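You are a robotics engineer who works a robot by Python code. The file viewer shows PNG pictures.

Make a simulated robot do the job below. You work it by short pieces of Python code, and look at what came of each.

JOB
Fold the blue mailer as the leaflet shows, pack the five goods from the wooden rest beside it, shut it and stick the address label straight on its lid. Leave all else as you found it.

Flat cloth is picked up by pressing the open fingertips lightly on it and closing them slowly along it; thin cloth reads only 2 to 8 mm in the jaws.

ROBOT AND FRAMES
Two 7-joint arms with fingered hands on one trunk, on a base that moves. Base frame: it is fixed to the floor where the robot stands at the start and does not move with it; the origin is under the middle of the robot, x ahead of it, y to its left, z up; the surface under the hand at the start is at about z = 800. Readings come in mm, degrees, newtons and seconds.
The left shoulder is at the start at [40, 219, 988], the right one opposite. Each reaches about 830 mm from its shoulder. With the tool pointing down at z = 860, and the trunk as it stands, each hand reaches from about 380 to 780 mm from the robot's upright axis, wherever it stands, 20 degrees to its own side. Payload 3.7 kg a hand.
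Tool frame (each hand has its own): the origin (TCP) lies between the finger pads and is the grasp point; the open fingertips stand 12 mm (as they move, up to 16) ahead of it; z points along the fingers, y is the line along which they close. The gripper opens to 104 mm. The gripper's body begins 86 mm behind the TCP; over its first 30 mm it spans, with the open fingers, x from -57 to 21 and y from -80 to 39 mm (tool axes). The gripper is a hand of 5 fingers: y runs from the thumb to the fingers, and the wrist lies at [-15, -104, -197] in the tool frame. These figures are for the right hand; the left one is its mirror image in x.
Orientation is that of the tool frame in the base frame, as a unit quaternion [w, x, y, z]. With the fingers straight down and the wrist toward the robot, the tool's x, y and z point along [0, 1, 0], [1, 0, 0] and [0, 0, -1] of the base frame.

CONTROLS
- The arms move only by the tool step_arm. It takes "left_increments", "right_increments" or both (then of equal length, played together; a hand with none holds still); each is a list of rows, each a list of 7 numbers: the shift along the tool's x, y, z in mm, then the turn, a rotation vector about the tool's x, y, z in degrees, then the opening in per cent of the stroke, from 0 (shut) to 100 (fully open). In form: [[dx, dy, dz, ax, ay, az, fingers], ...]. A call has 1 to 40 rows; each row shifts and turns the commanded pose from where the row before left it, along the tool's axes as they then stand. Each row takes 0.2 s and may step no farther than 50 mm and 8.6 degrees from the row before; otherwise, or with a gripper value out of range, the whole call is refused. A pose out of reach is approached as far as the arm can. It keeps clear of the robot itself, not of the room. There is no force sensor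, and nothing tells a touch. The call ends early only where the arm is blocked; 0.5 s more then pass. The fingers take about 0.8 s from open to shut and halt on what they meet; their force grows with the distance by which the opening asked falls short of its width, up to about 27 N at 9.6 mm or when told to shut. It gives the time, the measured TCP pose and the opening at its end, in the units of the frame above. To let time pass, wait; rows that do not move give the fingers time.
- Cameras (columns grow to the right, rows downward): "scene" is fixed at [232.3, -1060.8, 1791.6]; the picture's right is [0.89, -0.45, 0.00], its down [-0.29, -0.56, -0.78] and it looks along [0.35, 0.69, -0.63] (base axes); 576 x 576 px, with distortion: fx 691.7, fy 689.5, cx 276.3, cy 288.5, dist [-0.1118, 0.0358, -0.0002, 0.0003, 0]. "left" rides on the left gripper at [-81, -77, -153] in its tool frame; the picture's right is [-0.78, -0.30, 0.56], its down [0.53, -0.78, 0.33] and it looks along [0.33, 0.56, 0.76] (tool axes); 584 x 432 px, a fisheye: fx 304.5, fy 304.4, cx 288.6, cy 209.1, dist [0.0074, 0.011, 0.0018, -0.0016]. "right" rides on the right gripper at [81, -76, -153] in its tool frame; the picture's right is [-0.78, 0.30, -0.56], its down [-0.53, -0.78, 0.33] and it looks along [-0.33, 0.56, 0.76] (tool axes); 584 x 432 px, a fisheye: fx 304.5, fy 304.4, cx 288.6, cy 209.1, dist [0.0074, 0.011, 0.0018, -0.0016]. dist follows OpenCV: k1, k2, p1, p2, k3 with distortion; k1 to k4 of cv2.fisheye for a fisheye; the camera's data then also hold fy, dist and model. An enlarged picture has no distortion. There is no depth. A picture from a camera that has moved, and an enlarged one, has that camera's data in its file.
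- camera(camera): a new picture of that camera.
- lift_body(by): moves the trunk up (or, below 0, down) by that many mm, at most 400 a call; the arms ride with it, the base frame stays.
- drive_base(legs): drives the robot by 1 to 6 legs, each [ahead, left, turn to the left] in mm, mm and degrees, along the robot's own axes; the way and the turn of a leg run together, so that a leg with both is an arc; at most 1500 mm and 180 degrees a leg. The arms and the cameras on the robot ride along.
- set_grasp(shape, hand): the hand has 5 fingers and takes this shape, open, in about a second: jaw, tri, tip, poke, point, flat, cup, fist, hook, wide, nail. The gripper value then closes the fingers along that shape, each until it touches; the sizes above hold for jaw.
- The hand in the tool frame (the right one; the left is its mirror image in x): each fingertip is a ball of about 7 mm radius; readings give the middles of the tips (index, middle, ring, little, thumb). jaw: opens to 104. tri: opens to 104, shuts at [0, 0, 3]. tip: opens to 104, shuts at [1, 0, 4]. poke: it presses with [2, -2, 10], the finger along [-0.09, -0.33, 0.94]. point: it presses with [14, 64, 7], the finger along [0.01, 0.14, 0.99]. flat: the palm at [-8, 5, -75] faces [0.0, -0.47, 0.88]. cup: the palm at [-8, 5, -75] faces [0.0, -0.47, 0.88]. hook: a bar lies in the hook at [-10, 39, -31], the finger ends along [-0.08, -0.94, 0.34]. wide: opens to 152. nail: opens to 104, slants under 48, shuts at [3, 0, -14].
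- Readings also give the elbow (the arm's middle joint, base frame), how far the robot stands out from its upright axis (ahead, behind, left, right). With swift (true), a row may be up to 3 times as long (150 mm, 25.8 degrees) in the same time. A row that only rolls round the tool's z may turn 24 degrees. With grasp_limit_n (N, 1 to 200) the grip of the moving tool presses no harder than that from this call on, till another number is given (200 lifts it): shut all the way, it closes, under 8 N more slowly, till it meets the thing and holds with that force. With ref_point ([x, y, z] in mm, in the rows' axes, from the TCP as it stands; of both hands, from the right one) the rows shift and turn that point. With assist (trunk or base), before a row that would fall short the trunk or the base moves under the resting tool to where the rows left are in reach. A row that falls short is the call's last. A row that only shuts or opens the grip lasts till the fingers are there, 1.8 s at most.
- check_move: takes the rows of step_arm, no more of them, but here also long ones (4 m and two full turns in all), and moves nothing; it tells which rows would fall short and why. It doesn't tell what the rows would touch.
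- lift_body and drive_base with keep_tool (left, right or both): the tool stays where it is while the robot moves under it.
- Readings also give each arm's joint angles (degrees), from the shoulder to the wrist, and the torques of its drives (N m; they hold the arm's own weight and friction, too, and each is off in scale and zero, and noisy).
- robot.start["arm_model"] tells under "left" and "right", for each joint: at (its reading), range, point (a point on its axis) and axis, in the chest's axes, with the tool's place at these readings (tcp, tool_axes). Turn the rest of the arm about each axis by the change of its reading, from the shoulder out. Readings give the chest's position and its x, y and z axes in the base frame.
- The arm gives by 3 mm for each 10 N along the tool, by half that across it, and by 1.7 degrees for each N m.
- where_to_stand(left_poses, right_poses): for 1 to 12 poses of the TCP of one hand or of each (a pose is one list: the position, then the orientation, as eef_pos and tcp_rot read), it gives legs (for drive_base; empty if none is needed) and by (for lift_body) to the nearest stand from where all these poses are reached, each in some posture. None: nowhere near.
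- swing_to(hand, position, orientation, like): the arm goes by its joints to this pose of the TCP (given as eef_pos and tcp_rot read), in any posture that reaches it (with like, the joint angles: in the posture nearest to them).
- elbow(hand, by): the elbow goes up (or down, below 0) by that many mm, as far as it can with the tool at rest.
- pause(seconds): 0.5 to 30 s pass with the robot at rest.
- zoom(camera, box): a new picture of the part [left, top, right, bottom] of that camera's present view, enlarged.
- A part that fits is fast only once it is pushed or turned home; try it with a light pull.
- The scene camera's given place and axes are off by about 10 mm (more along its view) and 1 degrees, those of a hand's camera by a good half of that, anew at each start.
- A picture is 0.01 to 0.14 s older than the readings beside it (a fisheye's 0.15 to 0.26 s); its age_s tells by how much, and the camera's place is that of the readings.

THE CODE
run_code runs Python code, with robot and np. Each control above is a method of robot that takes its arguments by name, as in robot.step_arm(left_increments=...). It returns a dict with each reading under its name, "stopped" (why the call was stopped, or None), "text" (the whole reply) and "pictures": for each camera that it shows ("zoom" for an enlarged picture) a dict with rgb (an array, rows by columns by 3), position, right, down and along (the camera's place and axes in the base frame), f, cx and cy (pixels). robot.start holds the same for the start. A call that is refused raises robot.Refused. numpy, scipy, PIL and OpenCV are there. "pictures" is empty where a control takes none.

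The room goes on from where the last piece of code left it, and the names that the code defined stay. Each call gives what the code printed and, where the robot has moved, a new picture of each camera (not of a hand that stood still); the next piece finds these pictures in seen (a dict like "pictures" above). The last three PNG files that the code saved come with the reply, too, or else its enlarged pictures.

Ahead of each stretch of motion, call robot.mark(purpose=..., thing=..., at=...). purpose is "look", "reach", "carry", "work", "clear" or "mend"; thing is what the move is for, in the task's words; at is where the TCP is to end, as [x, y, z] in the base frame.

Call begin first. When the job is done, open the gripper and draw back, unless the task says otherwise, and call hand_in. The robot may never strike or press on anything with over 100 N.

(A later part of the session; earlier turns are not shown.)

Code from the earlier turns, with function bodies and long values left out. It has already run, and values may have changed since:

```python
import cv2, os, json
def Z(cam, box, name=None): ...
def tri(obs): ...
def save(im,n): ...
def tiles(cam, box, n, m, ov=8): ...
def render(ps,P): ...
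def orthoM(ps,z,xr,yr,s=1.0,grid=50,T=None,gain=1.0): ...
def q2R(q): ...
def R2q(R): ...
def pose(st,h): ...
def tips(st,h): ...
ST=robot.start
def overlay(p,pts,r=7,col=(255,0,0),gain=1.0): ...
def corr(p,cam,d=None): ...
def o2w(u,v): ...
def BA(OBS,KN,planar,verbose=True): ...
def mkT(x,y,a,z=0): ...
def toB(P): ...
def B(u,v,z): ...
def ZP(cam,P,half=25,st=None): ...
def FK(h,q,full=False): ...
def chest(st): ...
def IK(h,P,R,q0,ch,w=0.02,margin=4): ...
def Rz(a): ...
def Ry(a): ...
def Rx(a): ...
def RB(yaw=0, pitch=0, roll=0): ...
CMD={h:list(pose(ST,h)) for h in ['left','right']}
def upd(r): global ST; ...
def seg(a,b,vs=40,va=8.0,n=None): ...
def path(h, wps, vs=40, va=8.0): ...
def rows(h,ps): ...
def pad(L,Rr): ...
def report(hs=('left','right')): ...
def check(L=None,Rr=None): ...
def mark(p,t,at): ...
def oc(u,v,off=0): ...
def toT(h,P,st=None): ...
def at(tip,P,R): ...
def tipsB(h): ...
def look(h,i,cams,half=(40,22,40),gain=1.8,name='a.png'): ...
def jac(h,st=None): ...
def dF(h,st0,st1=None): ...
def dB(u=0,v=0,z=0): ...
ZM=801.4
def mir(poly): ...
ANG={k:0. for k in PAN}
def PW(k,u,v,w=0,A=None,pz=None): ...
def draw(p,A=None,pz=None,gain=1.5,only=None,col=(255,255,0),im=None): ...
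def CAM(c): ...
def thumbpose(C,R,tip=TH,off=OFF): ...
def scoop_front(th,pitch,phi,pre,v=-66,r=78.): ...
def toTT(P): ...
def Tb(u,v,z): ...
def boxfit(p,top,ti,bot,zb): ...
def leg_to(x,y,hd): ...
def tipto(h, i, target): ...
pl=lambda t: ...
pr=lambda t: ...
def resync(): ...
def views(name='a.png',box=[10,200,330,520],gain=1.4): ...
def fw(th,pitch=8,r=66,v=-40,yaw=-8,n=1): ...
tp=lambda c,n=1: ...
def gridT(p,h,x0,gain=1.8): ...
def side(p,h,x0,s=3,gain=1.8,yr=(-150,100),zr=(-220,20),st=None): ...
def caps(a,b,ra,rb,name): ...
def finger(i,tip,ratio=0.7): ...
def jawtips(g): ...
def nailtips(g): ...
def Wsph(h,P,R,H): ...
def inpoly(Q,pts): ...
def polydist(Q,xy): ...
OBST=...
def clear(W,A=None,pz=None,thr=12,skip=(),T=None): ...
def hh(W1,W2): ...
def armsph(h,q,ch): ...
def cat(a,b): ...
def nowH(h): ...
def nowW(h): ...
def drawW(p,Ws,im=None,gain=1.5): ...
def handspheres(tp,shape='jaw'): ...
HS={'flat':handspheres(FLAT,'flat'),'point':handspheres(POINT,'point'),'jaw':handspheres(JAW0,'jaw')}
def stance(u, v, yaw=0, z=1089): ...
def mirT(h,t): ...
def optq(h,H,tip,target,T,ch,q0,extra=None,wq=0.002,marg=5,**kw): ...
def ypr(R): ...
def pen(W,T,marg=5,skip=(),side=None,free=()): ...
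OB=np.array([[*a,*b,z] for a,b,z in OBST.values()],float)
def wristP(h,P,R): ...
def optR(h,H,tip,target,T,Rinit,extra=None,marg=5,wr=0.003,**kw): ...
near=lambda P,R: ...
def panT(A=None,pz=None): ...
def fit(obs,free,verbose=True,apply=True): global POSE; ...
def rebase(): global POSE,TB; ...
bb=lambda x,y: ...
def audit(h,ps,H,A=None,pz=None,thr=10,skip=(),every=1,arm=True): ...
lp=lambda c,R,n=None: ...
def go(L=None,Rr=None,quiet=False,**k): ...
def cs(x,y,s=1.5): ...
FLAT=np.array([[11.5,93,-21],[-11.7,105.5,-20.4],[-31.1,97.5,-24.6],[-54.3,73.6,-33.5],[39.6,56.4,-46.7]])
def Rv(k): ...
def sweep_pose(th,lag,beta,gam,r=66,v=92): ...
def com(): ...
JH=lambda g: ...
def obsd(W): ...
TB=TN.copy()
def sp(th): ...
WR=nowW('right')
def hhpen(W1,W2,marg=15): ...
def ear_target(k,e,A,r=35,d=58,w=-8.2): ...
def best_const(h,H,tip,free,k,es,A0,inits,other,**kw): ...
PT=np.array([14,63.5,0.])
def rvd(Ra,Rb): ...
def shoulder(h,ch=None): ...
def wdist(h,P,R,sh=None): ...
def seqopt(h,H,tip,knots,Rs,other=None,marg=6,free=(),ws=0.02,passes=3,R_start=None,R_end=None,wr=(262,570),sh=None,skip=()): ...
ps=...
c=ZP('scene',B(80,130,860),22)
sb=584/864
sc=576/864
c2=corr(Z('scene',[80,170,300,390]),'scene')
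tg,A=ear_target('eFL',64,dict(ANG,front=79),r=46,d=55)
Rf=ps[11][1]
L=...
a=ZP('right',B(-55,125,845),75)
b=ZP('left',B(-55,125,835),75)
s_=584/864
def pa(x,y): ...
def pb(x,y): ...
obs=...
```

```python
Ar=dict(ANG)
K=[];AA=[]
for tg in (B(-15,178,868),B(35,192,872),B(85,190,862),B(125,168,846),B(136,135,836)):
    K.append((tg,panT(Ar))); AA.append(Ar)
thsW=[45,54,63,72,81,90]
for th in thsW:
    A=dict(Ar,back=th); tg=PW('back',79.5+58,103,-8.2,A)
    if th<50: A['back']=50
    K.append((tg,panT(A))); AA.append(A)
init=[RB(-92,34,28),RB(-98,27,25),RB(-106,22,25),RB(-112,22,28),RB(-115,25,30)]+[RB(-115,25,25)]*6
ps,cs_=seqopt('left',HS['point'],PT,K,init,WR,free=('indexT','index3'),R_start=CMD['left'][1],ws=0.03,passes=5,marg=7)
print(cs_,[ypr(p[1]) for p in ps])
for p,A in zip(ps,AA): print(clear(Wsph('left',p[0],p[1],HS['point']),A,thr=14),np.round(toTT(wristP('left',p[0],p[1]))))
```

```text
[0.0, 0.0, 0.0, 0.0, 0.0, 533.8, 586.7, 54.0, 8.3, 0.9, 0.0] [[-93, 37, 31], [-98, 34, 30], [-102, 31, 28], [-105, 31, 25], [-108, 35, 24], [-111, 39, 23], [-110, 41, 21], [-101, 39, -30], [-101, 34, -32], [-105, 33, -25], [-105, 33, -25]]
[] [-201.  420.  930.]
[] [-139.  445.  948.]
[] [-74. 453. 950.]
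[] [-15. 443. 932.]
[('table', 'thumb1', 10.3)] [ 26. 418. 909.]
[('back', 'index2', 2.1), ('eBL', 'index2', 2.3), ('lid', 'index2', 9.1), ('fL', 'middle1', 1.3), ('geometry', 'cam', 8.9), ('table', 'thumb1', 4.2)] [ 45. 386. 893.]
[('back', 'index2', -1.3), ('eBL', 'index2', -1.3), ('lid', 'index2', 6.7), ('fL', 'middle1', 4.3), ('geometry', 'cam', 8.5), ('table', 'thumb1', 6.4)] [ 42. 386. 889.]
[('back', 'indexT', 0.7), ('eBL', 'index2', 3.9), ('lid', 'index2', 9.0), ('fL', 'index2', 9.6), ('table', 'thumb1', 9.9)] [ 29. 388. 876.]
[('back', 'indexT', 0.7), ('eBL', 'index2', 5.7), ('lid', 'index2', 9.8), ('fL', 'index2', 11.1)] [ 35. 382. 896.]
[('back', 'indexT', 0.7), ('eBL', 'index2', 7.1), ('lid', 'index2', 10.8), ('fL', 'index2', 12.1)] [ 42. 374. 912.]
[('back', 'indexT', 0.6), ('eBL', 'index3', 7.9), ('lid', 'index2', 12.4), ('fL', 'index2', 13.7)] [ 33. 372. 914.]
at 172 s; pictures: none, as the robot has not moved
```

```python
def plan_backpush(r0,r1,v,init):
    K=[];AA=[]
    for tg in (B(-15,178,868),B(35,192,872),B(90,192,866),B(135,170,854),PW('back',79.5+r0,135,-18,Ar)):
        K.append((tg,panT(Ar))); AA.append(Ar)
    for th in [48,56,64,73,82,91]:
        A=dict(Ar,back=th,lid=0); tg=PW('back',79.5+np.interp(th,[50,90],[r0,r1]),v,-8.2,A)
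        if th<50: A['back']=50
        K.append((tg,panT(A))); AA.append(A)
    ps,cs_=seqopt('left',HS['point'],PT,K,init,WR,free=('indexT','index3'),R_start=CMD['left'][1],ws=0.03,passes=5,marg=6)
    print(cs_,[ypr(p[1]) for p in ps]); return ps,AA
init1=[RB(-92,34,28),RB(-98,27,25),RB(-106,22,25),RB(-112,22,28),RB(-115,25,30)]+[RB(-115,25,25)]*6
init2=[RB(-92,34,22),RB(-95,30,10),RB(-98,28,-5),RB(-100,30,-15),RB(-102,33,-25)]+[RB(-103,33,-25)]*6
pA,AA=plan_backpush(78,70,103,init1)
for p,A in zip(pA[3:],AA[3:]): print(clear(Wsph('left',p[0],p[1],HS['point']),A,thr=14),np.round(toTT(wristP('left',p[0],p[1]))))
pB,AA=plan_backpush(78,70,103,init2)
for p,A in zip(pB[3:],AA[3:]): print(clear(Wsph('left',p[0],p[1],HS['point']),A,thr=14),np.round(toTT(wristP('left',p[0],p[1]))))
```

```text
[0.0, 0.0, 0.0, 0.0, 0.0, 4064.8, 60.7, 11.7, 2.3, 0.0, 0.0] [[-91, 38, 32], [-95, 34, 31], [-98, 31, 31], [-99, 30, 31], [-101, 29, 31], [-112, 14, 30], [-98, 44, -35], [-99, 42, -40], [-103, 40, -32], [-107, 39, -22], [-107, 39, -22]]
[] [-40. 443. 943.]
[('fL', 'ring1', 5.8)] [-19. 411. 943.]
[('back', 'index3', -1.3), ('eBL', 'index2', 2.6), ('lid', 'index2', -5.5), ('fL', 'ring1', -9.2)] [ -2. 352. 999.]
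[('back', 'indexT', 0.7), ('eBL', 'index2', 4.7), ('lid', 'indexT', 1.0), ('fL', 'index3', 1.8), ('geometry', 'wrist', 12.5), ('tray', 'wrist6', 10.3), ('table', 'little2', 13.7)] [ 24. 395. 865.]
[('back', 'indexT', 0.7), ('eBL', 'index2', 5.4), ('lid', 'indexT', 1.4), ('fL', 'index3', 2.8)] [ 24. 392. 873.]
[('back', 'indexT', 0.7), ('eBL', 'index2', 6.0), ('lid', 'indexT', 2.3), ('fL', 'index3', 3.8)] [ 31. 387. 889.]
[('back', 'indexT', 0.7), ('eBL', 'index2', 6.9), ('lid', 'indexT', 3.4), ('fL', 'index3', 5.0)] [ 37. 379. 905.]
[('back', 'indexT', 0.6), ('eBL', 'index3', 7.4), ('lid', 'indexT', 4.5), ('fL', 'index3', 6.5)] [ 25. 377. 905.]
[0.0, 0.0, 0.0, 0.0, 0.0, 5.8, 12.7, 3.0, 0.0, 0.0, 0.0] [[-90, 39, 21], [-92, 36, 8], [-92, 35, -5], [-92, 35, -18], [-90, 35, -33], [-89, 34, -51], [-91, 36, -59], [-96, 39, -55], [-99, 39, -47], [-100, 37, -42], [-100, 37, -42]]
[('geometry', 'thumb1', 12.5)] [ -7. 457. 907.]
[('fL', 'index2', 11.7), ('tray', 'wrist6', 12.2), ('table', 'little2', 13.7)] [ 15. 428. 886.]
[('back', 'indexT', 3.4), ('eBL', 'index2', 7.2), ('lid', 'indexT', 3.4), ('fL', 'index3', 4.1), ('table', 'little2', 8.8)] [ 23. 397. 876.]
[('back', 'indexT', 0.5), ('eBL', 'index3', 5.7), ('lid', 'indexT', 0.8), ('fL', 'index3', 2.4), ('geometry', 'wrist', 12.4), ('tray', 'wrist6', 10.8), ('table', 'little1', 8.9)] [ 20. 396. 866.]
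[('back', 'indexT', 0.5), ('eBL', 'index3', 6.0), ('lid', 'indexT', 1.3), ('fL', 'index3', 3.3)] [ 21. 393. 870.]
[('back', 'indexT', 0.5), ('eBL', 'index3', 6.5), ('lid', 'indexT', 2.2), ('fL', 'index3', 4.3)] [ 25. 388. 881.]
[('back', 'indexT', 0.5), ('eBL', 'index3', 7.1), ('lid', 'indexT', 3.3), ('fL', 'index3', 5.5)] [ 22. 384. 893.]
[('back', 'indexT', 0.4), ('eBL', 'index3', 7.6), ('lid', 'indexT', 4.4), ('fL', 'index3', 6.9)] [ 11. 381. 894.]
at 172 s; pictures: none, as the robot has not moved
```

```python
a0,b0=a,b
upd(robot.pause(seconds=6))
a=ZP('right',B(-55,125,845),75); b=ZP('left',B(-55,125,835),75)
save(np.hstack([cv2.resize(draw(x,gain=1.8,only=('eFL','front','eBL')),(864,864),interpolation=cv2.INTER_CUBIC) for x in (a,b)]),'a.png')
```

```text
at 178 s; pictures: scene, a.png
```

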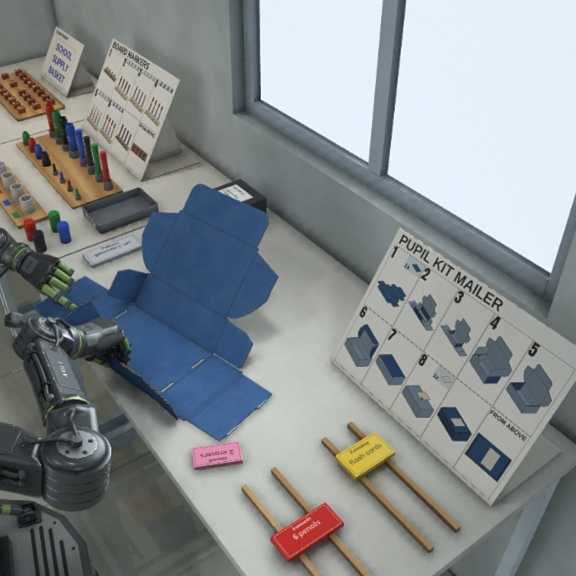

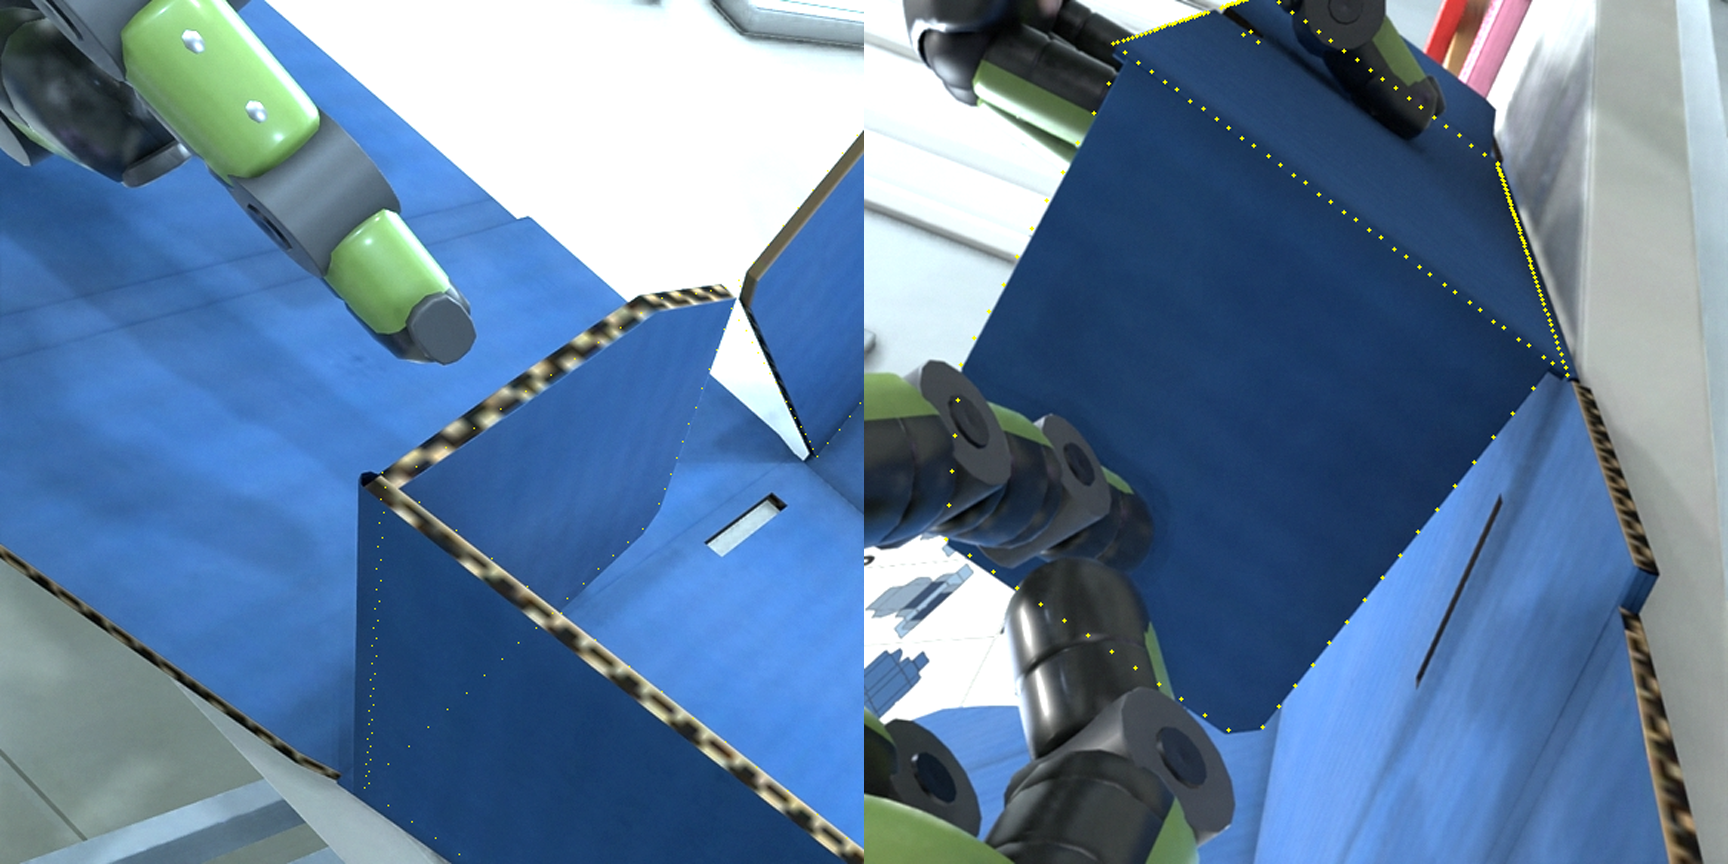

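```python
from scipy.optimize import brentq
tp=B(67.2,76,849.6)
for th in (62,56,50,46):
    def f(e):
        T=panT(dict(ANG,back=th,eBL=e))['eBL']; return ((tp-T[:3,3])@T[:3,:3])[2]+8
    e=brentq(f,90,175); T=panT(dict(ANG,back=th,eBL=e))['eBL']; print(th,round(e,1),np.round((tp-T[:3,3])@T[:3,:3],1))
tp=B(-52,77.9,848.5)
for th in (79,75):
    def f(e):
        T=panT(dict(ANG,front=th,eFL=e))['eFL']; return ((tp-T[:3,3])@T[:3,:3])[2]+8
    print(th,brentq(f,90,175))
```

```text
62 151.3 [116.3 175.6  -8. ]
56 148.1 [112.6 177.9  -8. ]
50 145.4 [108.5 180.1  -8. ]
46 143.9 [105.6 181.4  -8. ]
79 148.06251795533552
75 145.6921073846569
at 178 s; pictures: none, as the robot has not moved
```

```python
def about_front(P,R,k):
    Q=TB[:3,:3]@Ry(k)@TB[:3,:3].T; o=B(-79.5,0,ZM); return o+Q@(P-o),Q@R
Pa,Ra=pose(ST,'right'); off=CMD['right'][0]-Pa
P1,R1=about_front(Pa,CMD['right'][1],13)
print(toB(Pa),toB(P1),ypr(R1),off)
Rr=path('right',[(P1+[0,0,-7.3],R1,None,4)])
tg,A=ear_target('eFL',106,dict(ANG,front=88),r=48,d=55)
L=path('left',[(at(mirT('left',PT),tg,CMD['left'][1]),None,100,4)])
print(clear(Wsph('left',L[-1][0],L[-1][1],HS['point']),A,thr=10))
mark('work','front wall and its left ear',L[-1][0])
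go(L,Rr)
ANG.update(A)
a=ZP('right',B(-55,125,845),75); b=ZP('left',B(-55,125,835),75)
save(np.hstack([cv2.resize(draw(x,gain=1.8),(864,864),interpolation=cv2.INTER_CUBIC) for x in (a,b)]),'a.png')
print(tipsB('right'),tipsB('left')[0])
```

```text
[-86.4  -3.8 839.9] [-77.6  -3.8 840.5] [6, -1, 1] [ 1.7 -1.2 -6.6]
[('eFL', 'indexT', 0.7)]
left B [  7.3 161.  823.3] err [ 1.  -1.2 -0.1] rot [ 0.1 -0.2 -0.1] gap 95.8 q [-14, 28, 19, 118, 98, -61, -95]
right B [-77.5  -3.9 840.3] err [ 0.1 -0.   7.1] rot [-0.1 -0.2  0.1] gap 0.0 q [83, 22, -93, 115, 50, -69, 64]
[[-75.1   1.1 838.2]
 [-73.7 -13.6 838. ]
 [-74.  -31.5 840.1]
 [-70.  -46.6 851.4]
 [-86.8  -4.8 838.3]] [-24.7 113.4 849.7]
at 179 s; pictures: scene, right, left, a.png
```

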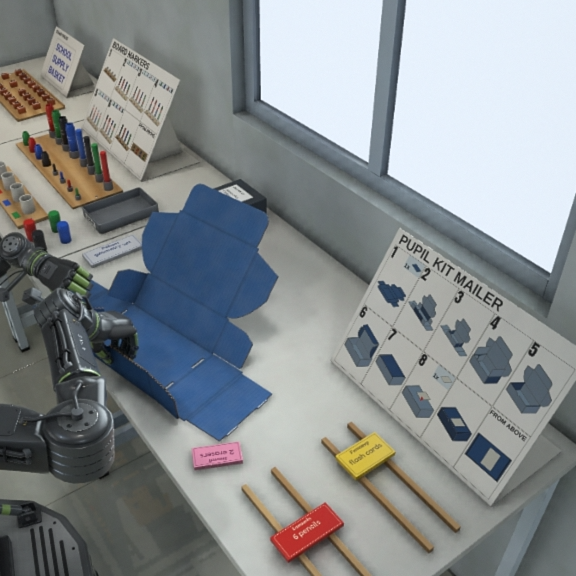

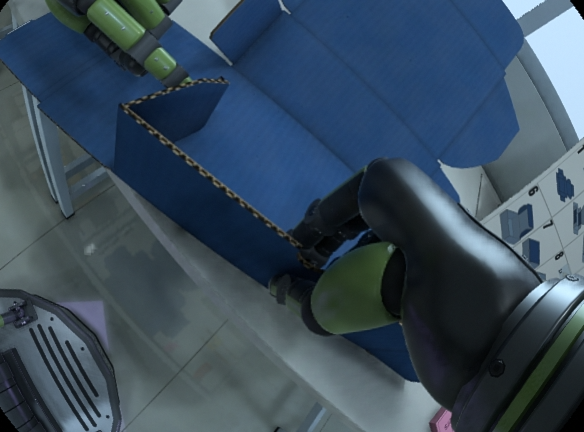

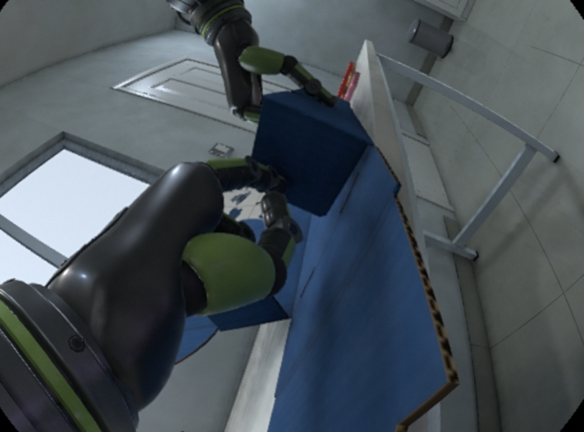

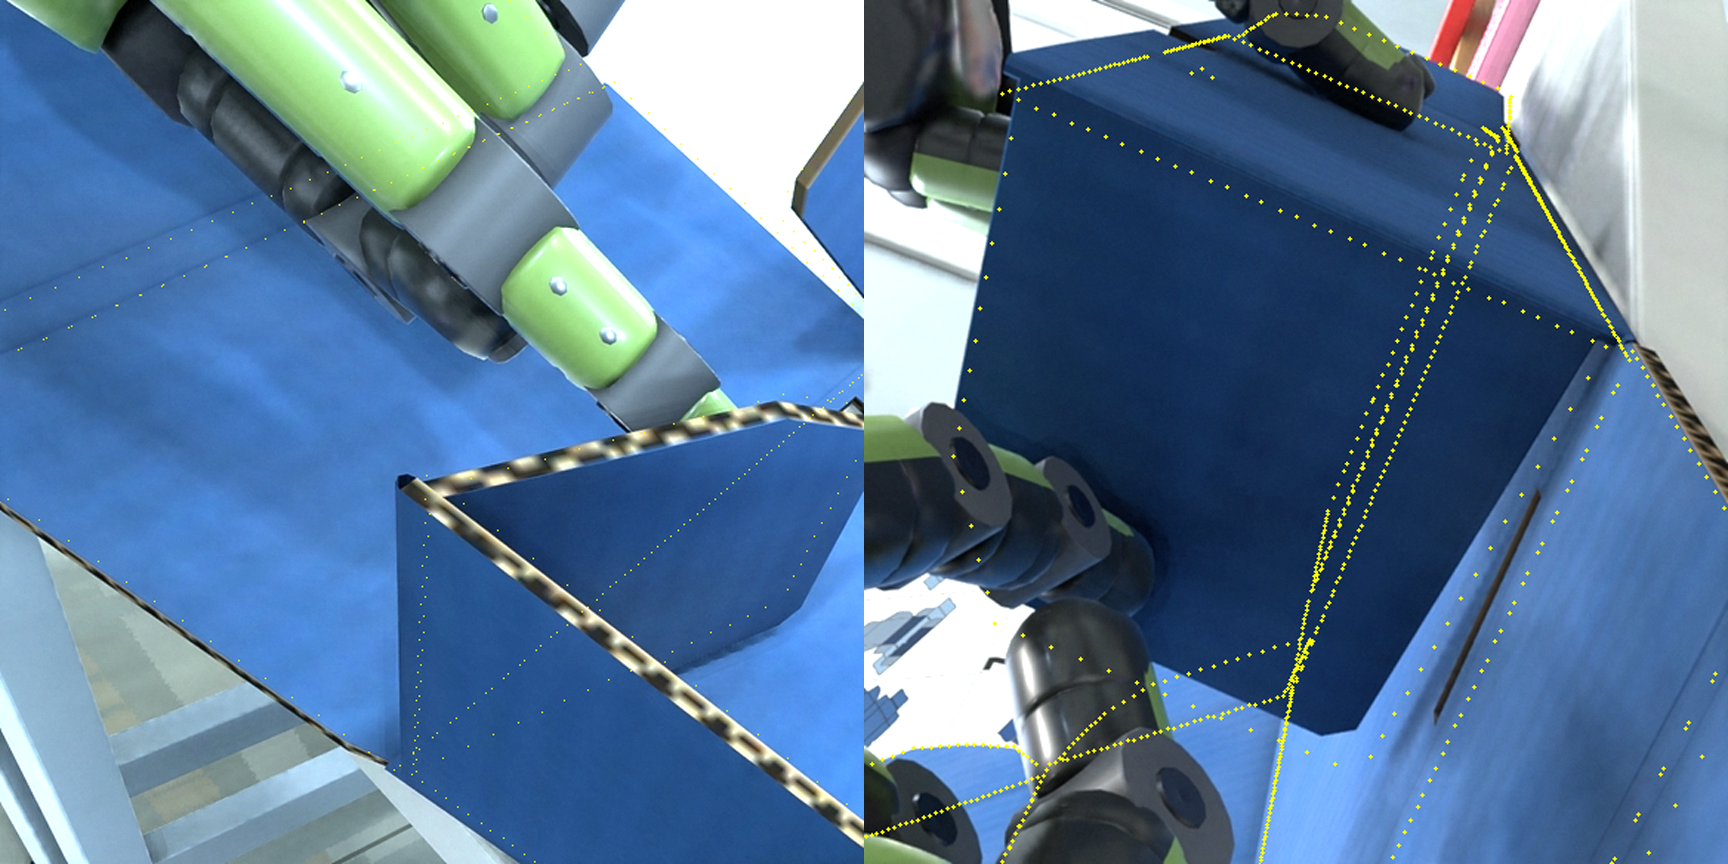

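```python
upd(robot.pause(seconds=30))
tg,A=ear_target('eFL',74,dict(ANG,front=86),r=50,d=55)
L=path('left',[(at(mirT('left',PT),tg,CMD['left'][1]),None,100,3)])
mark('clear','left front ear of the mailer',L[-1][0])
go(L)
ANG.update(front=86,eFL=88)
a=ZP('right',B(-55,125,845),75); b=ZP('left',B(-55,125,835),75)
save(np.hstack([cv2.resize(draw(x,gain=1.8),(864,864),interpolation=cv2.INTER_CUBIC) for x in (a,b)]),'a.png')
```

```text
left B [ -1.3 190.8 827.7] err [-1.2 -1.8  0.8] rot [ 0.1 -0.2 -0.2] gap 95.8 q [-18, 28, 24, 119, 103, -63, -97]
at 210 s; pictures: scene, left, a.png
```

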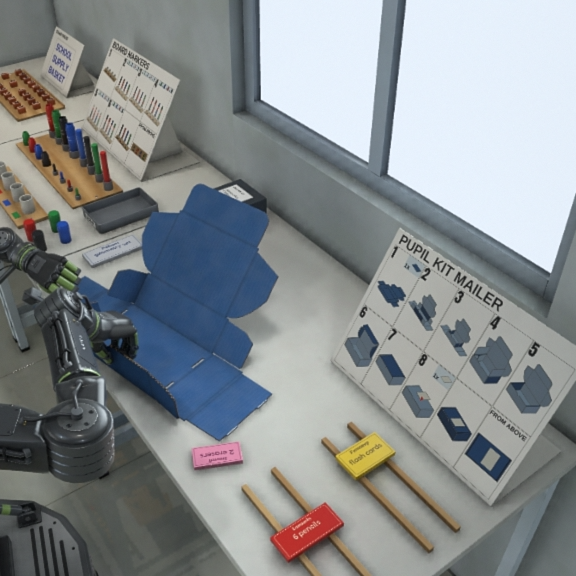

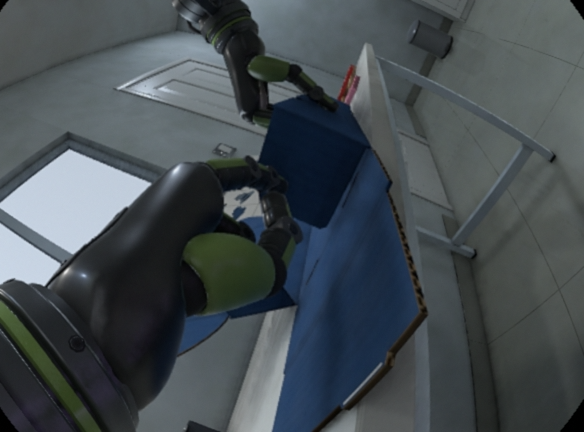

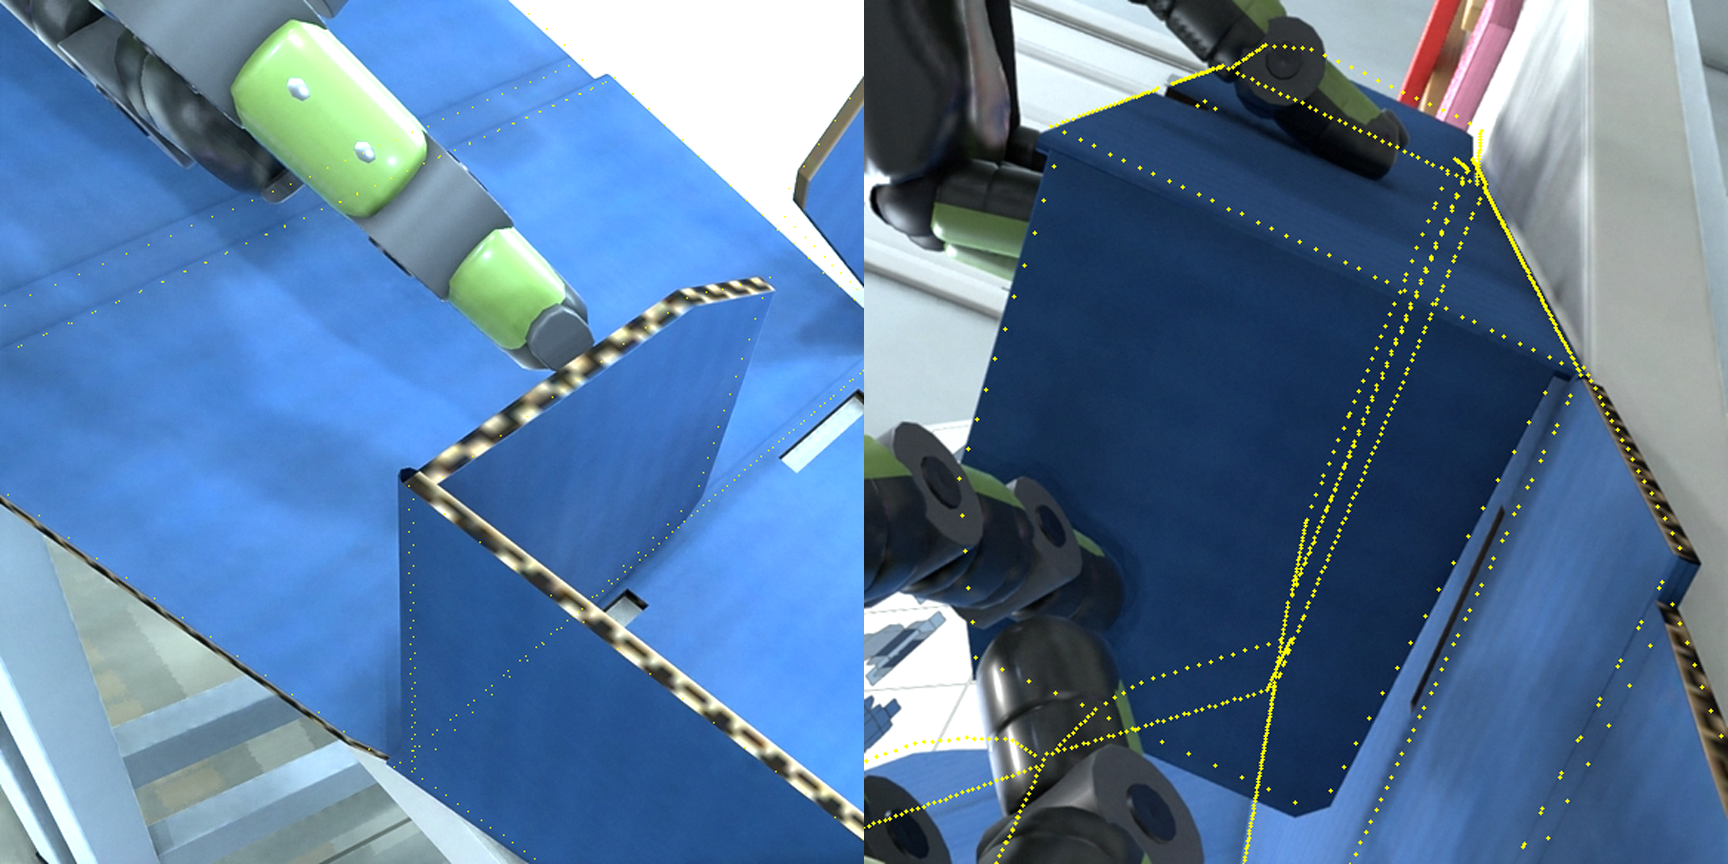

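```python
WR=nowW('right'); Ar=dict(ANG)
K=[];AA=[]
for tg in (B(-12,160,872),B(8,140,897),B(22,108,885)):
    K.append((tg,panT(Ar))); AA.append(Ar)
for e in (84,66,48,30,14,1):
    tg,A=ear_target('eBL',e,dict(Ar,back=np.interp(e,[0,76],[46,50])),r=21,d=58,w=8.2)
    if e>76: A['eBL']=76
    K.append((tg,panT(A))); AA.append(A)
for init in ([RB(-88,32,24),RB(-88,22,16),RB(-88,12,8)]+[RB(-85,0,0)]*6,[RB(-82,32,24),RB(-74,24,16),RB(-66,14,8)]+[RB(-60,5,0)]*6):
    ps,cs_=seqopt('left',HS['point'],PT,K,init,WR,free=('indexT','index3'),R_start=CMD['left'][1],ws=0.03,passes=5,marg=7)
    print(cs_,[ypr(p[1]) for p in ps])
    for p,A in zip(ps,AA): print(clear(Wsph('left',p[0],p[1],HS['point']),A,thr=12),np.round(toTT(wristP('left',p[0],p[1]))),hh(Wsph('left',p[0],p[1],HS['point']),WR)[0])
```

```text
[0.0, 0.0, 0.0, 0.0, 4.0, 0.0, 0.0, 0.0, 0.0] [[-87, 29, 29], [-85, 17, 25], [-83, 4, 24], [-81, -10, 24], [-81, -24, 25], [-81, -20, 19], [-81, -15, 15], [-81, -12, 11], [-81, -11, 11]]
[] [-229.  383.  965.] 146.0
[] [-220.  336. 1036.] 131.4
[] [-207.  263. 1067.] 111.8
[('eBL', 'index2', 7.1)] [-183.  224. 1071.] 109.2
[('eBL', 'indexT', -0.2)] [-174.  184. 1092.] 78.4
[('eBL', 'indexT', -0.2)] [-157.  230. 1087.] 120.7
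[('eBL', 'indexT', -0.2)] [-139.  272. 1074.] 160.2
[('eBL', 'indexT', -0.1)] [-119.  301. 1060.] 190.7
[('eBL', 'indexT', 0.0)] [-110.  308. 1051.] 200.3
[0.0, 0.0, 0.0, 0.0, 3.9, 0.0, 0.0, 0.0, 0.0] [[-82, 31, 26], [-76, 20, 21], [-70, 8, 18], [-64, -4, 21], [-59, -14, 26], [-57, -10, 20], [-56, -6, 15], [-57, -4, 11], [-56, -4, 11]]
[] [-241.  381.  958.] 146.0
[] [-238.  332. 1027.] 131.4
[] [-224.  260. 1058.] 111.8
[('eBL', 'index2', 7.0)] [-209.  217. 1059.] 78.1
[('eBL', 'indexT', -0.3)] [-210.  175. 1074.] 40.9
[('eBL', 'indexT', -0.2)] [-202.  218. 1069.] 76.0
[('eBL', 'indexT', -0.1)] [-191.  259. 1056.] 111.5
[('eBL', 'indexT', 0.0)] [-179.  288. 1041.] 139.9
[('eBL', 'indexT', 0.2)] [-172.  293. 1032.] 147.7
at 210 s; pictures: none, as the robot has not moved
```

```python
K=[];AA=[]
for tg in (B(-10,160,876),B(15,142,905),B(42,112,903)):
    K.append((tg,panT(Ar))); AA.append(Ar)
for e in (85,66,48,30,14,1):
    tg,A=ear_target('eBL',e,dict(Ar,back=np.interp(e,[0,76],[46,50])),r=np.interp(e,[20,76],[22,44]),d=58,w=8.2)
    if e>76: A['eBL']=76
    K.append((tg,panT(A))); AA.append(A)
ps,cs_=seqopt('left',HS['point'],PT,K,[RB(-88,32,24),RB(-88,22,20),RB(-88,12,18)]+[RB(-90,0,15)]*6,WR,free=('indexT','index3','index2'),R_start=CMD['left'][1],ws=0.05,passes=5,marg=7)
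print(cs_,[ypr(p[1]) for p in ps])
for p,A in zip(ps,AA): print(clear(Wsph('left',p[0],p[1],HS['point']),A,thr=12),np.round(toTT(wristP('left',p[0],p[1]))),hh(Wsph('left',p[0],p[1],HS['point']),WR)[0])
L=path('left',[(p[0]+[0,0,-1],p[1],100) for p in ps],vs=28,va=7.5)
print(len(L)); check(L)
```

```text
[0.0, 0.0, 0.0, 0.0, 1.1, 0.1, 0.1, 0.0, 0.0] [[-89, 31, 29], [-89, 21, 26], [-90, 11, 24], [-90, 2, 22], [-90, -7, 22], [-90, -5, 19], [-90, -3, 18], [-89, -3, 17], [-89, -3, 17]]
[] [-217.  390.  962.] 146.1
[] [-195.  358. 1030.] 135.3
[] [-164.  310. 1062.] 125.3
[('eBL', 'index2', 1.4)] [-144.  290. 1061.] 146.5
[('eBL', 'index2', -0.5)] [-148.  277. 1080.] 157.7
[('eBL', 'indexT', -0.3)] [-143.  303. 1067.] 175.5
[('eBL', 'indexT', -0.2)] [-136.  325. 1050.] 192.0
[('eBL', 'indexT', -0.1)] [-128.  337. 1037.] 205.2
[('eBL', 'indexT', -0.0)] [-120.  343. 1028.] 214.9
14
every row is in reach
left fingertips at the last pose, as now bent (base frame): [[455.0, 173.0, 823.0], [432.0, 235.0, 889.0], [443.0, 243.0, 897.0], [452.0, 247.0, 906.0], [432.0, 195.0, 849.0]]
at 210 s; pictures: scene
```

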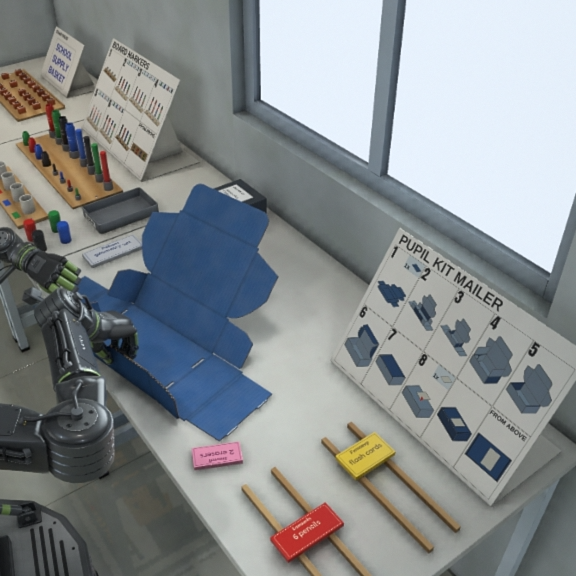

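```python
mark('mend','left back ear, opened again so that the back wall can be creased harder',L[-1][0])
go(L)
print(tipsB('left')[0],toTT(ST['left_elbow']))
ANG.update(AA[-1])
upd(robot.pause(seconds=6))
b=ZP('left',B(100,150,835),90); c=ZP('scene',B(100,150,840),35)
save(np.hstack([cv2.resize(draw(x,gain=1.6),(864,864),interpolation=cv2.INTER_CUBIC) for x in (b,c)]),'a.png')
```

```text
left B [ 98.8 243.  829.4] err [-0.8  1.1 -0.3] rot [-0.1 -0.2 -0.2] gap 0.2 q [14, 62, -6, 111, 75, -70, -43]
[ 87.  181.3 822.3] [-356.4  501.1  948.3]
at 220 s; pictures: scene, left, a.png
```

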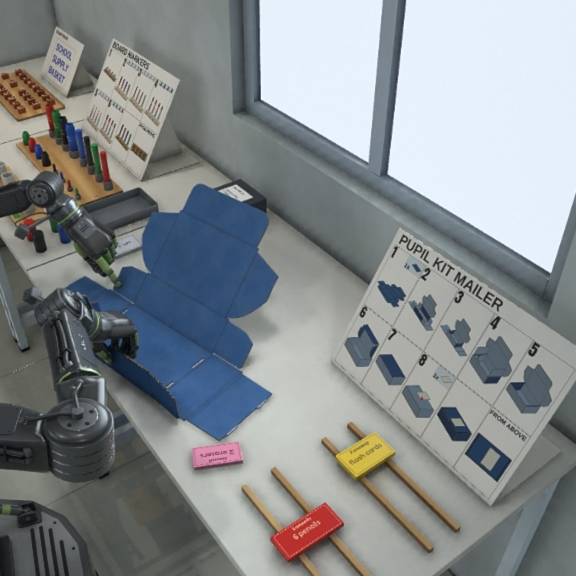

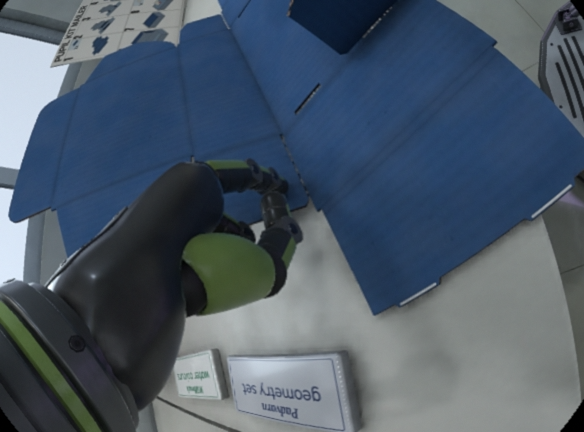

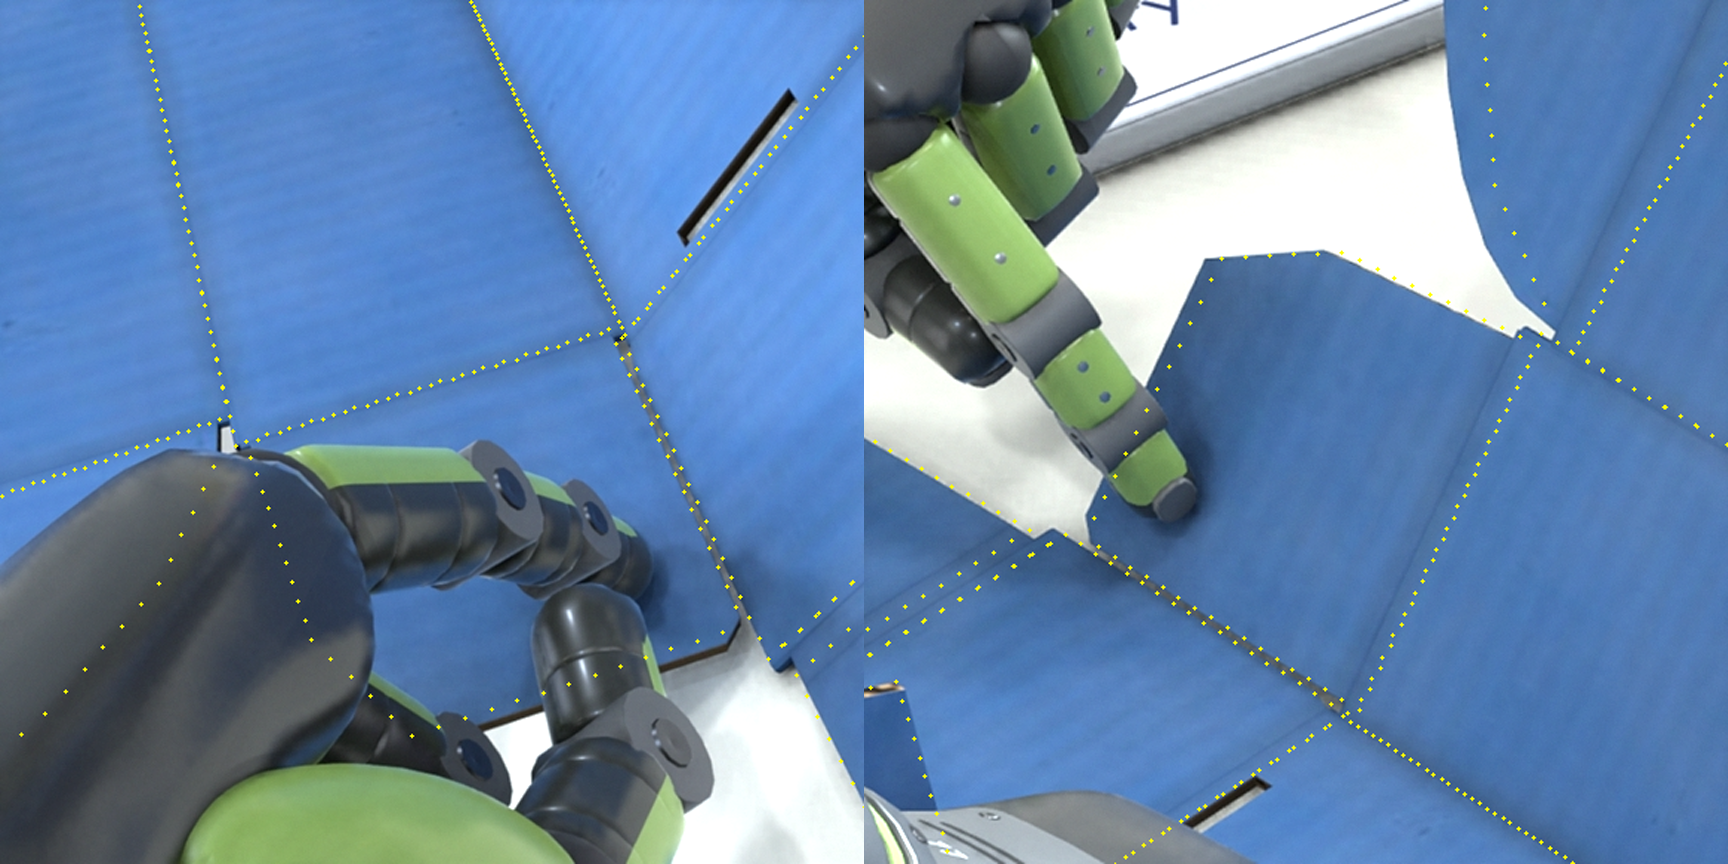

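```python
Ar=dict(ANG,back=49,lid=-3,eBL=8)
FT=np.array(FLAT[1]); K=[];AA=[]
for v,w in ((215,-26),(170,-22),(135,-17),(104,-12)):
    K.append((PW('back',79.5+72,v,w,Ar),panT(Ar))); AA.append(Ar)
for th in (52,58,64):
    A=dict(Ar,back=th,lid=0); K.append((PW('back',79.5+70,100,-8.5,A),panT(A))); AA.append(A)
OB[list(OBST).index('caps'),4]=862
pf,cs_=seqopt('left',HS['flat'],FT,K,[sp(56)[1]]*7,WR,free=('indexT','index3','middleT','middle3','middle2'),R_end=sp(70)[1],ws=0.05,passes=5,marg=5)
print(cs_,[ypr(p[1]) for p in pf],ypr(sp(58)[1]),ypr(sp(70)[1]))
for p,A in zip(pf,AA): print(clear(Wsph('left',p[0],p[1],HS['flat']),A,thr=14),np.round(toTT(wristP('left',p[0],p[1]))))
```

```text
[0.0, 0.0, 0.0, 0.0, 0.0, 0.0, 0.0] [[-122, 10, 28], [-122, 11, 28], [-121, 14, 30], [-120, 20, 33], [-121, 21, 36], [-121, 19, 39], [-123, 17, 42]] [-119, 20, 35] [-124, 15, 46]
[('geometry', 'thumbT', 10.5)] [ 14. 492. 963.]
[] [ 24. 450. 962.]
[('eBL', 'middleT', 10.9), ('fL', 'ring2', 12.3), ('caps', 'cam', 12.4)] [ 31. 422. 950.]
[('back', 'middle3', 3.9), ('eBL', 'middle2', 4.3), ('lid', 'middle3', 4.1), ('fL', 'middle2', 3.9)] [ 41. 399. 929.]
[('back', 'middleT', 0.5), ('eBL', 'middle2', 1.8), ('lid', 'middle3', 1.4), ('fL', 'middle2', 2.0)] [ 37. 395. 925.]
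[('back', 'middleT', 0.5), ('eBL', 'middle2', 2.1), ('lid', 'middle3', 1.7), ('fL', 'middle2', 2.4)] [ 27. 393. 934.]
[('back', 'middleT', 0.5), ('eBL', 'middle2', 2.3), ('lid', 'middle3', 2.0), ('fL', 'middle3', 2.7)] [ 15. 391. 942.]
at 220 s; pictures: none, as the robot has not moved
```

```python
Pst=pf[0][0]+dB(0,8,10); Rst=pf[0][1]
Rm=CMD['left'][1]
L=path('left',[(at(mirT('left',PT),B(68,188,845),Rm),Rm,100,2),(at(mirT('left',PT),B(75,222,868),RB(-100,2,20)),RB(-100,2,20),100),(Pst,Rst,100)],vs=35)
audit('left',L,HS['point'],dict(Ar,eBL=1),thr=16)
print(clear(Wsph('left',Pst,Rst,HS['flat']),Ar,thr=25),clear(Wsph('left',Pst,Rst,JH(40)),Ar,thr=25))
mark('mend','back wall of the mailer',Pst)
go(L)
print(toTT(ST['left_elbow']))
b=CAM('left'); c=ZP('scene',B(100,150,840),35)
save(np.hstack([cv2.resize(draw(b,A=Ar,gain=1.6),(1168,864),interpolation=cv2.INTER_CUBIC),cv2.resize(draw(c,A=Ar,gain=1.6),(864,864),interpolation=cv2.INTER_CUBIC)]),'a.png')
```

```text
0 ik 0 [11, 63, -4, 114, 77, -71, -41] [('eBL', 'indexT', 13.0)]
1 ik 0 [9, 65, 0, 116, 78, -71, -40] []
2 ik 0 [5, 65, 6, 112, 86, -72, -53] []
3 ik 0 [5, 64, 10, 107, 93, -75, -65] []
4 ik 0 [11, 61, 6, 96, 96, -79, -79] []
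5 ik 0 [19, 58, 1, 84, 98, -84, -93] []
6 ik 0 [29, 54, -3, 70, 98, -90, -107] []
7 ik 0 [41, 50, -8, 51, 95, -97, -122] [('geometry', 'index2', 8.5), ('table', 'indexT', 5.5)]
[('geometry', 'thumbT', 20.4)] [('geometry', 'index3', -7.2), ('table', 'thumbT', -4.3)]
left B [205.8 302.6 810.2] err [-0.7 -1.5  0.2] rot [ 0.1 -0.  -0.2] gap 0.2 q [41, 52, -12, 52, 99, -95, -122]
[-276.4  448.9  954.3]
at 222 s; pictures: scene, left
```

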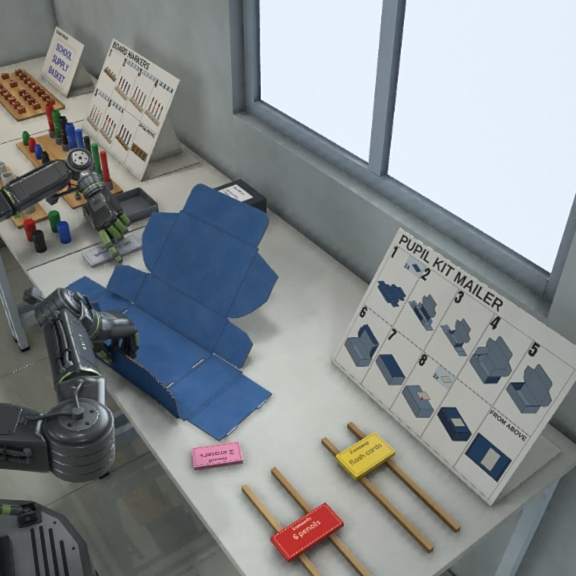

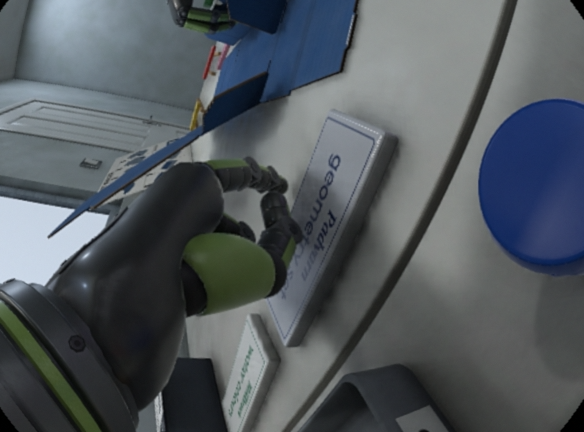

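```python
b=ZP('left',B(100,150,835),90); c=ZP('scene',B(100,150,840),35)
save(np.hstack([cv2.resize(draw(x,A=dict(Ar,eBL=20),gain=1.6),(864,864),interpolation=cv2.INTER_CUBIC) for x in (b,c)]),'a.png')
print(tipsB('left'))
```

```text
[[157.7 259.8 813. ]
 [199.8 325.7 864.6]
 [212.1 322.8 874.2]
 [218.9 319.2 885.1]
 [166.  297.4 829.2]]
at 222 s; pictures: a.png
```

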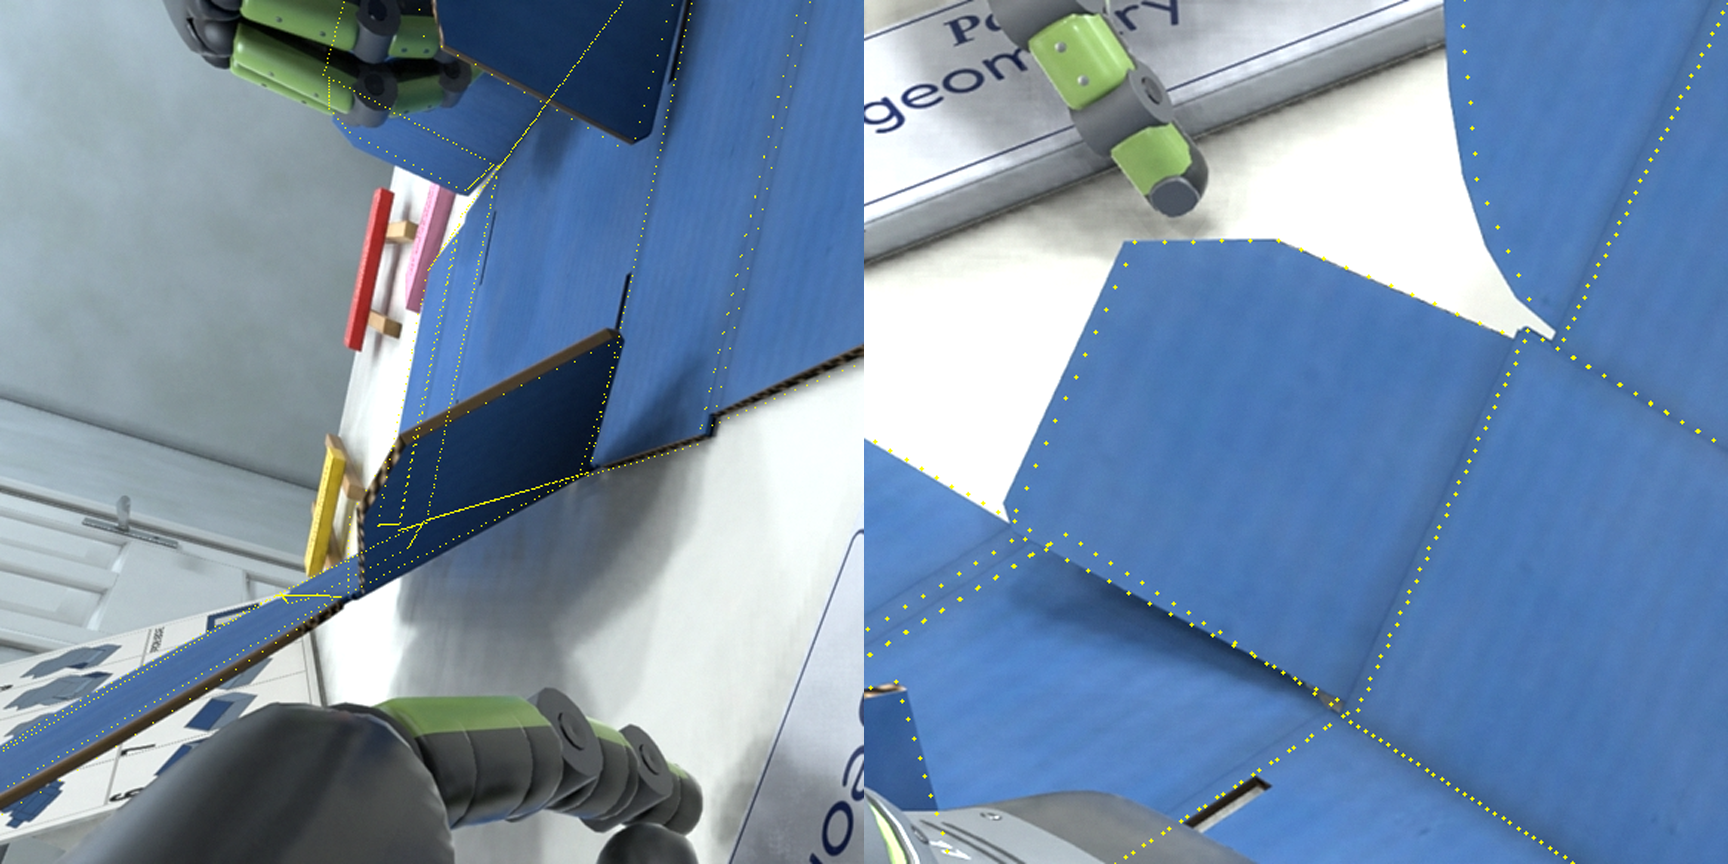

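```python
ANG.update(back=49.5,lid=-3,eBL=21); Ar=dict(ANG)
Pst2=CMD['left'][0]+dB(0,0,26)
for nm,H in (('flat',HS['flat']),('point',HS['point']),('j0',JH(0)),('j40',JH(40)),('j100',JH(100))): print(nm,clear(Wsph('left',Pst2,Rst,H),Ar,thr=25))
L1=seg((Pst2,Rst,100),pf[1],25,7)+seg(pf[1],pf[2],20,7)+seg(pf[2],pf[3],16,7)
audit('left',L1,HS['flat'],Ar,thr=14)
L2=pf[4:]+[(*sp(t),100) for t in (71,78,85,92,98,104,110,116,122,127,132,136,139,142)]
AS=[dict(Ar,back=t,lid=0,eBL=10) for t in (52,58,64,71,78,85,92,98,104,110,116,122,127,132,136,139,142)]
audit('left',L2,HS['flat'],AS,thr=14,every=3)
```

```text
flat []
point []
j0 [('geometry', 'indexT', 11.2), ('table', 'indexT', 23.3)]
j40 [('geometry', 'thumbT', 9.8), ('table', 'thumbT', 21.7)]
j100 [('table', 'thumbT', 17.6)]
0 ik 0 [42, 51, -12, 54, 99, -95, -119] []
1 ik 0 [42, 49, -13, 55, 98, -93, -118] []
2 ik 0 [41, 47, -14, 55, 97, -92, -118] []
3 ik 0 [41, 45, -14, 55, 98, -91, -118] [('caps', 'cam', 9.8)]
4 ik 0 [42, 43, -14, 55, 98, -90, -118] [('eBL', 'middleT', 13.7), ('fL', 'ring2', 13.2), ('caps', 'cam', 12.4)]
5 ik 0 [42, 42, -13, 54, 99, -89, -119] [('back', 'middleT', 8.3), ('eBL', 'middleT', 8.4), ('lid', 'middleT', 12.7), ('fL', 'middle2', 10.2)]
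6 ik 0 [43, 40, -13, 52, 99, -89, -121] [('back', 'middle3', 6.0), ('eBL', 'middle3', 6.0), ('lid', 'middle3', 7.6), ('fL', 'middle2', 6.8)]
7 ik 0 [43, 39, -13, 51, 100, -89, -123] [('back', 'middle3', 4.6), ('eBL', 'middle2', 4.9), ('lid', 'middle3', 4.8), ('fL', 'middle2', 4.6)]
0 ik 0 [42, 39, -12, 52, 101, -88, -125] [('back', 'middleT', 0.5), ('eBL', 'middle2', 1.8), ('lid', 'middle3', 1.4), ('fL', 'middle2', 2.0)]
3 ik 0 [33, 41, -8, 70, 100, -80, -124] [('back', 'middleT', 0.5), ('eBL', 'index2', 3.3), ('lid', 'middle2', 3.2), ('fL', 'middle2', 3.9)]
6 ik 0 [26, 41, -4, 84, 98, -73, -135] [('back', 'middleT', 0.5), ('eBL', 'index2', 6.2), ('lid', 'middle2', 4.6), ('fL', 'middle2', 6.5)]
9 ik 0 [16, 42, 2, 99, 92, -65, -141] [('back', 'middleT', 0.5), ('eBL', 'index2', 6.2), ('lid', 'middle2', 4.6), ('fL', 'middle2', 6.5)]
12 ik 0 [6, 41, 6, 111, 86, -57, -150] [('back', 'middleT', 0.5), ('eBL', 'index2', 5.8), ('lid', 'middle3', 4.8), ('fL', 'middle2', 6.9)]
15 ik 0 [2, 40, 8, 115, 84, -55, -153] [('back', 'indexT', -0.4), ('eBL', 'index2', 4.2), ('lid', 'middle3', 5.5), ('fL', 'middle2', 8.4)]
16 ik 0 [1, 39, 8, 115, 84, -54, -154] [('back', 'indexT', -1.0), ('eBL', 'index2', 3.8), ('lid', 'middle3', 5.7), ('fL', 'middle2', 8.7)]
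at 222 s; pictures: none, as the robot has not moved
```

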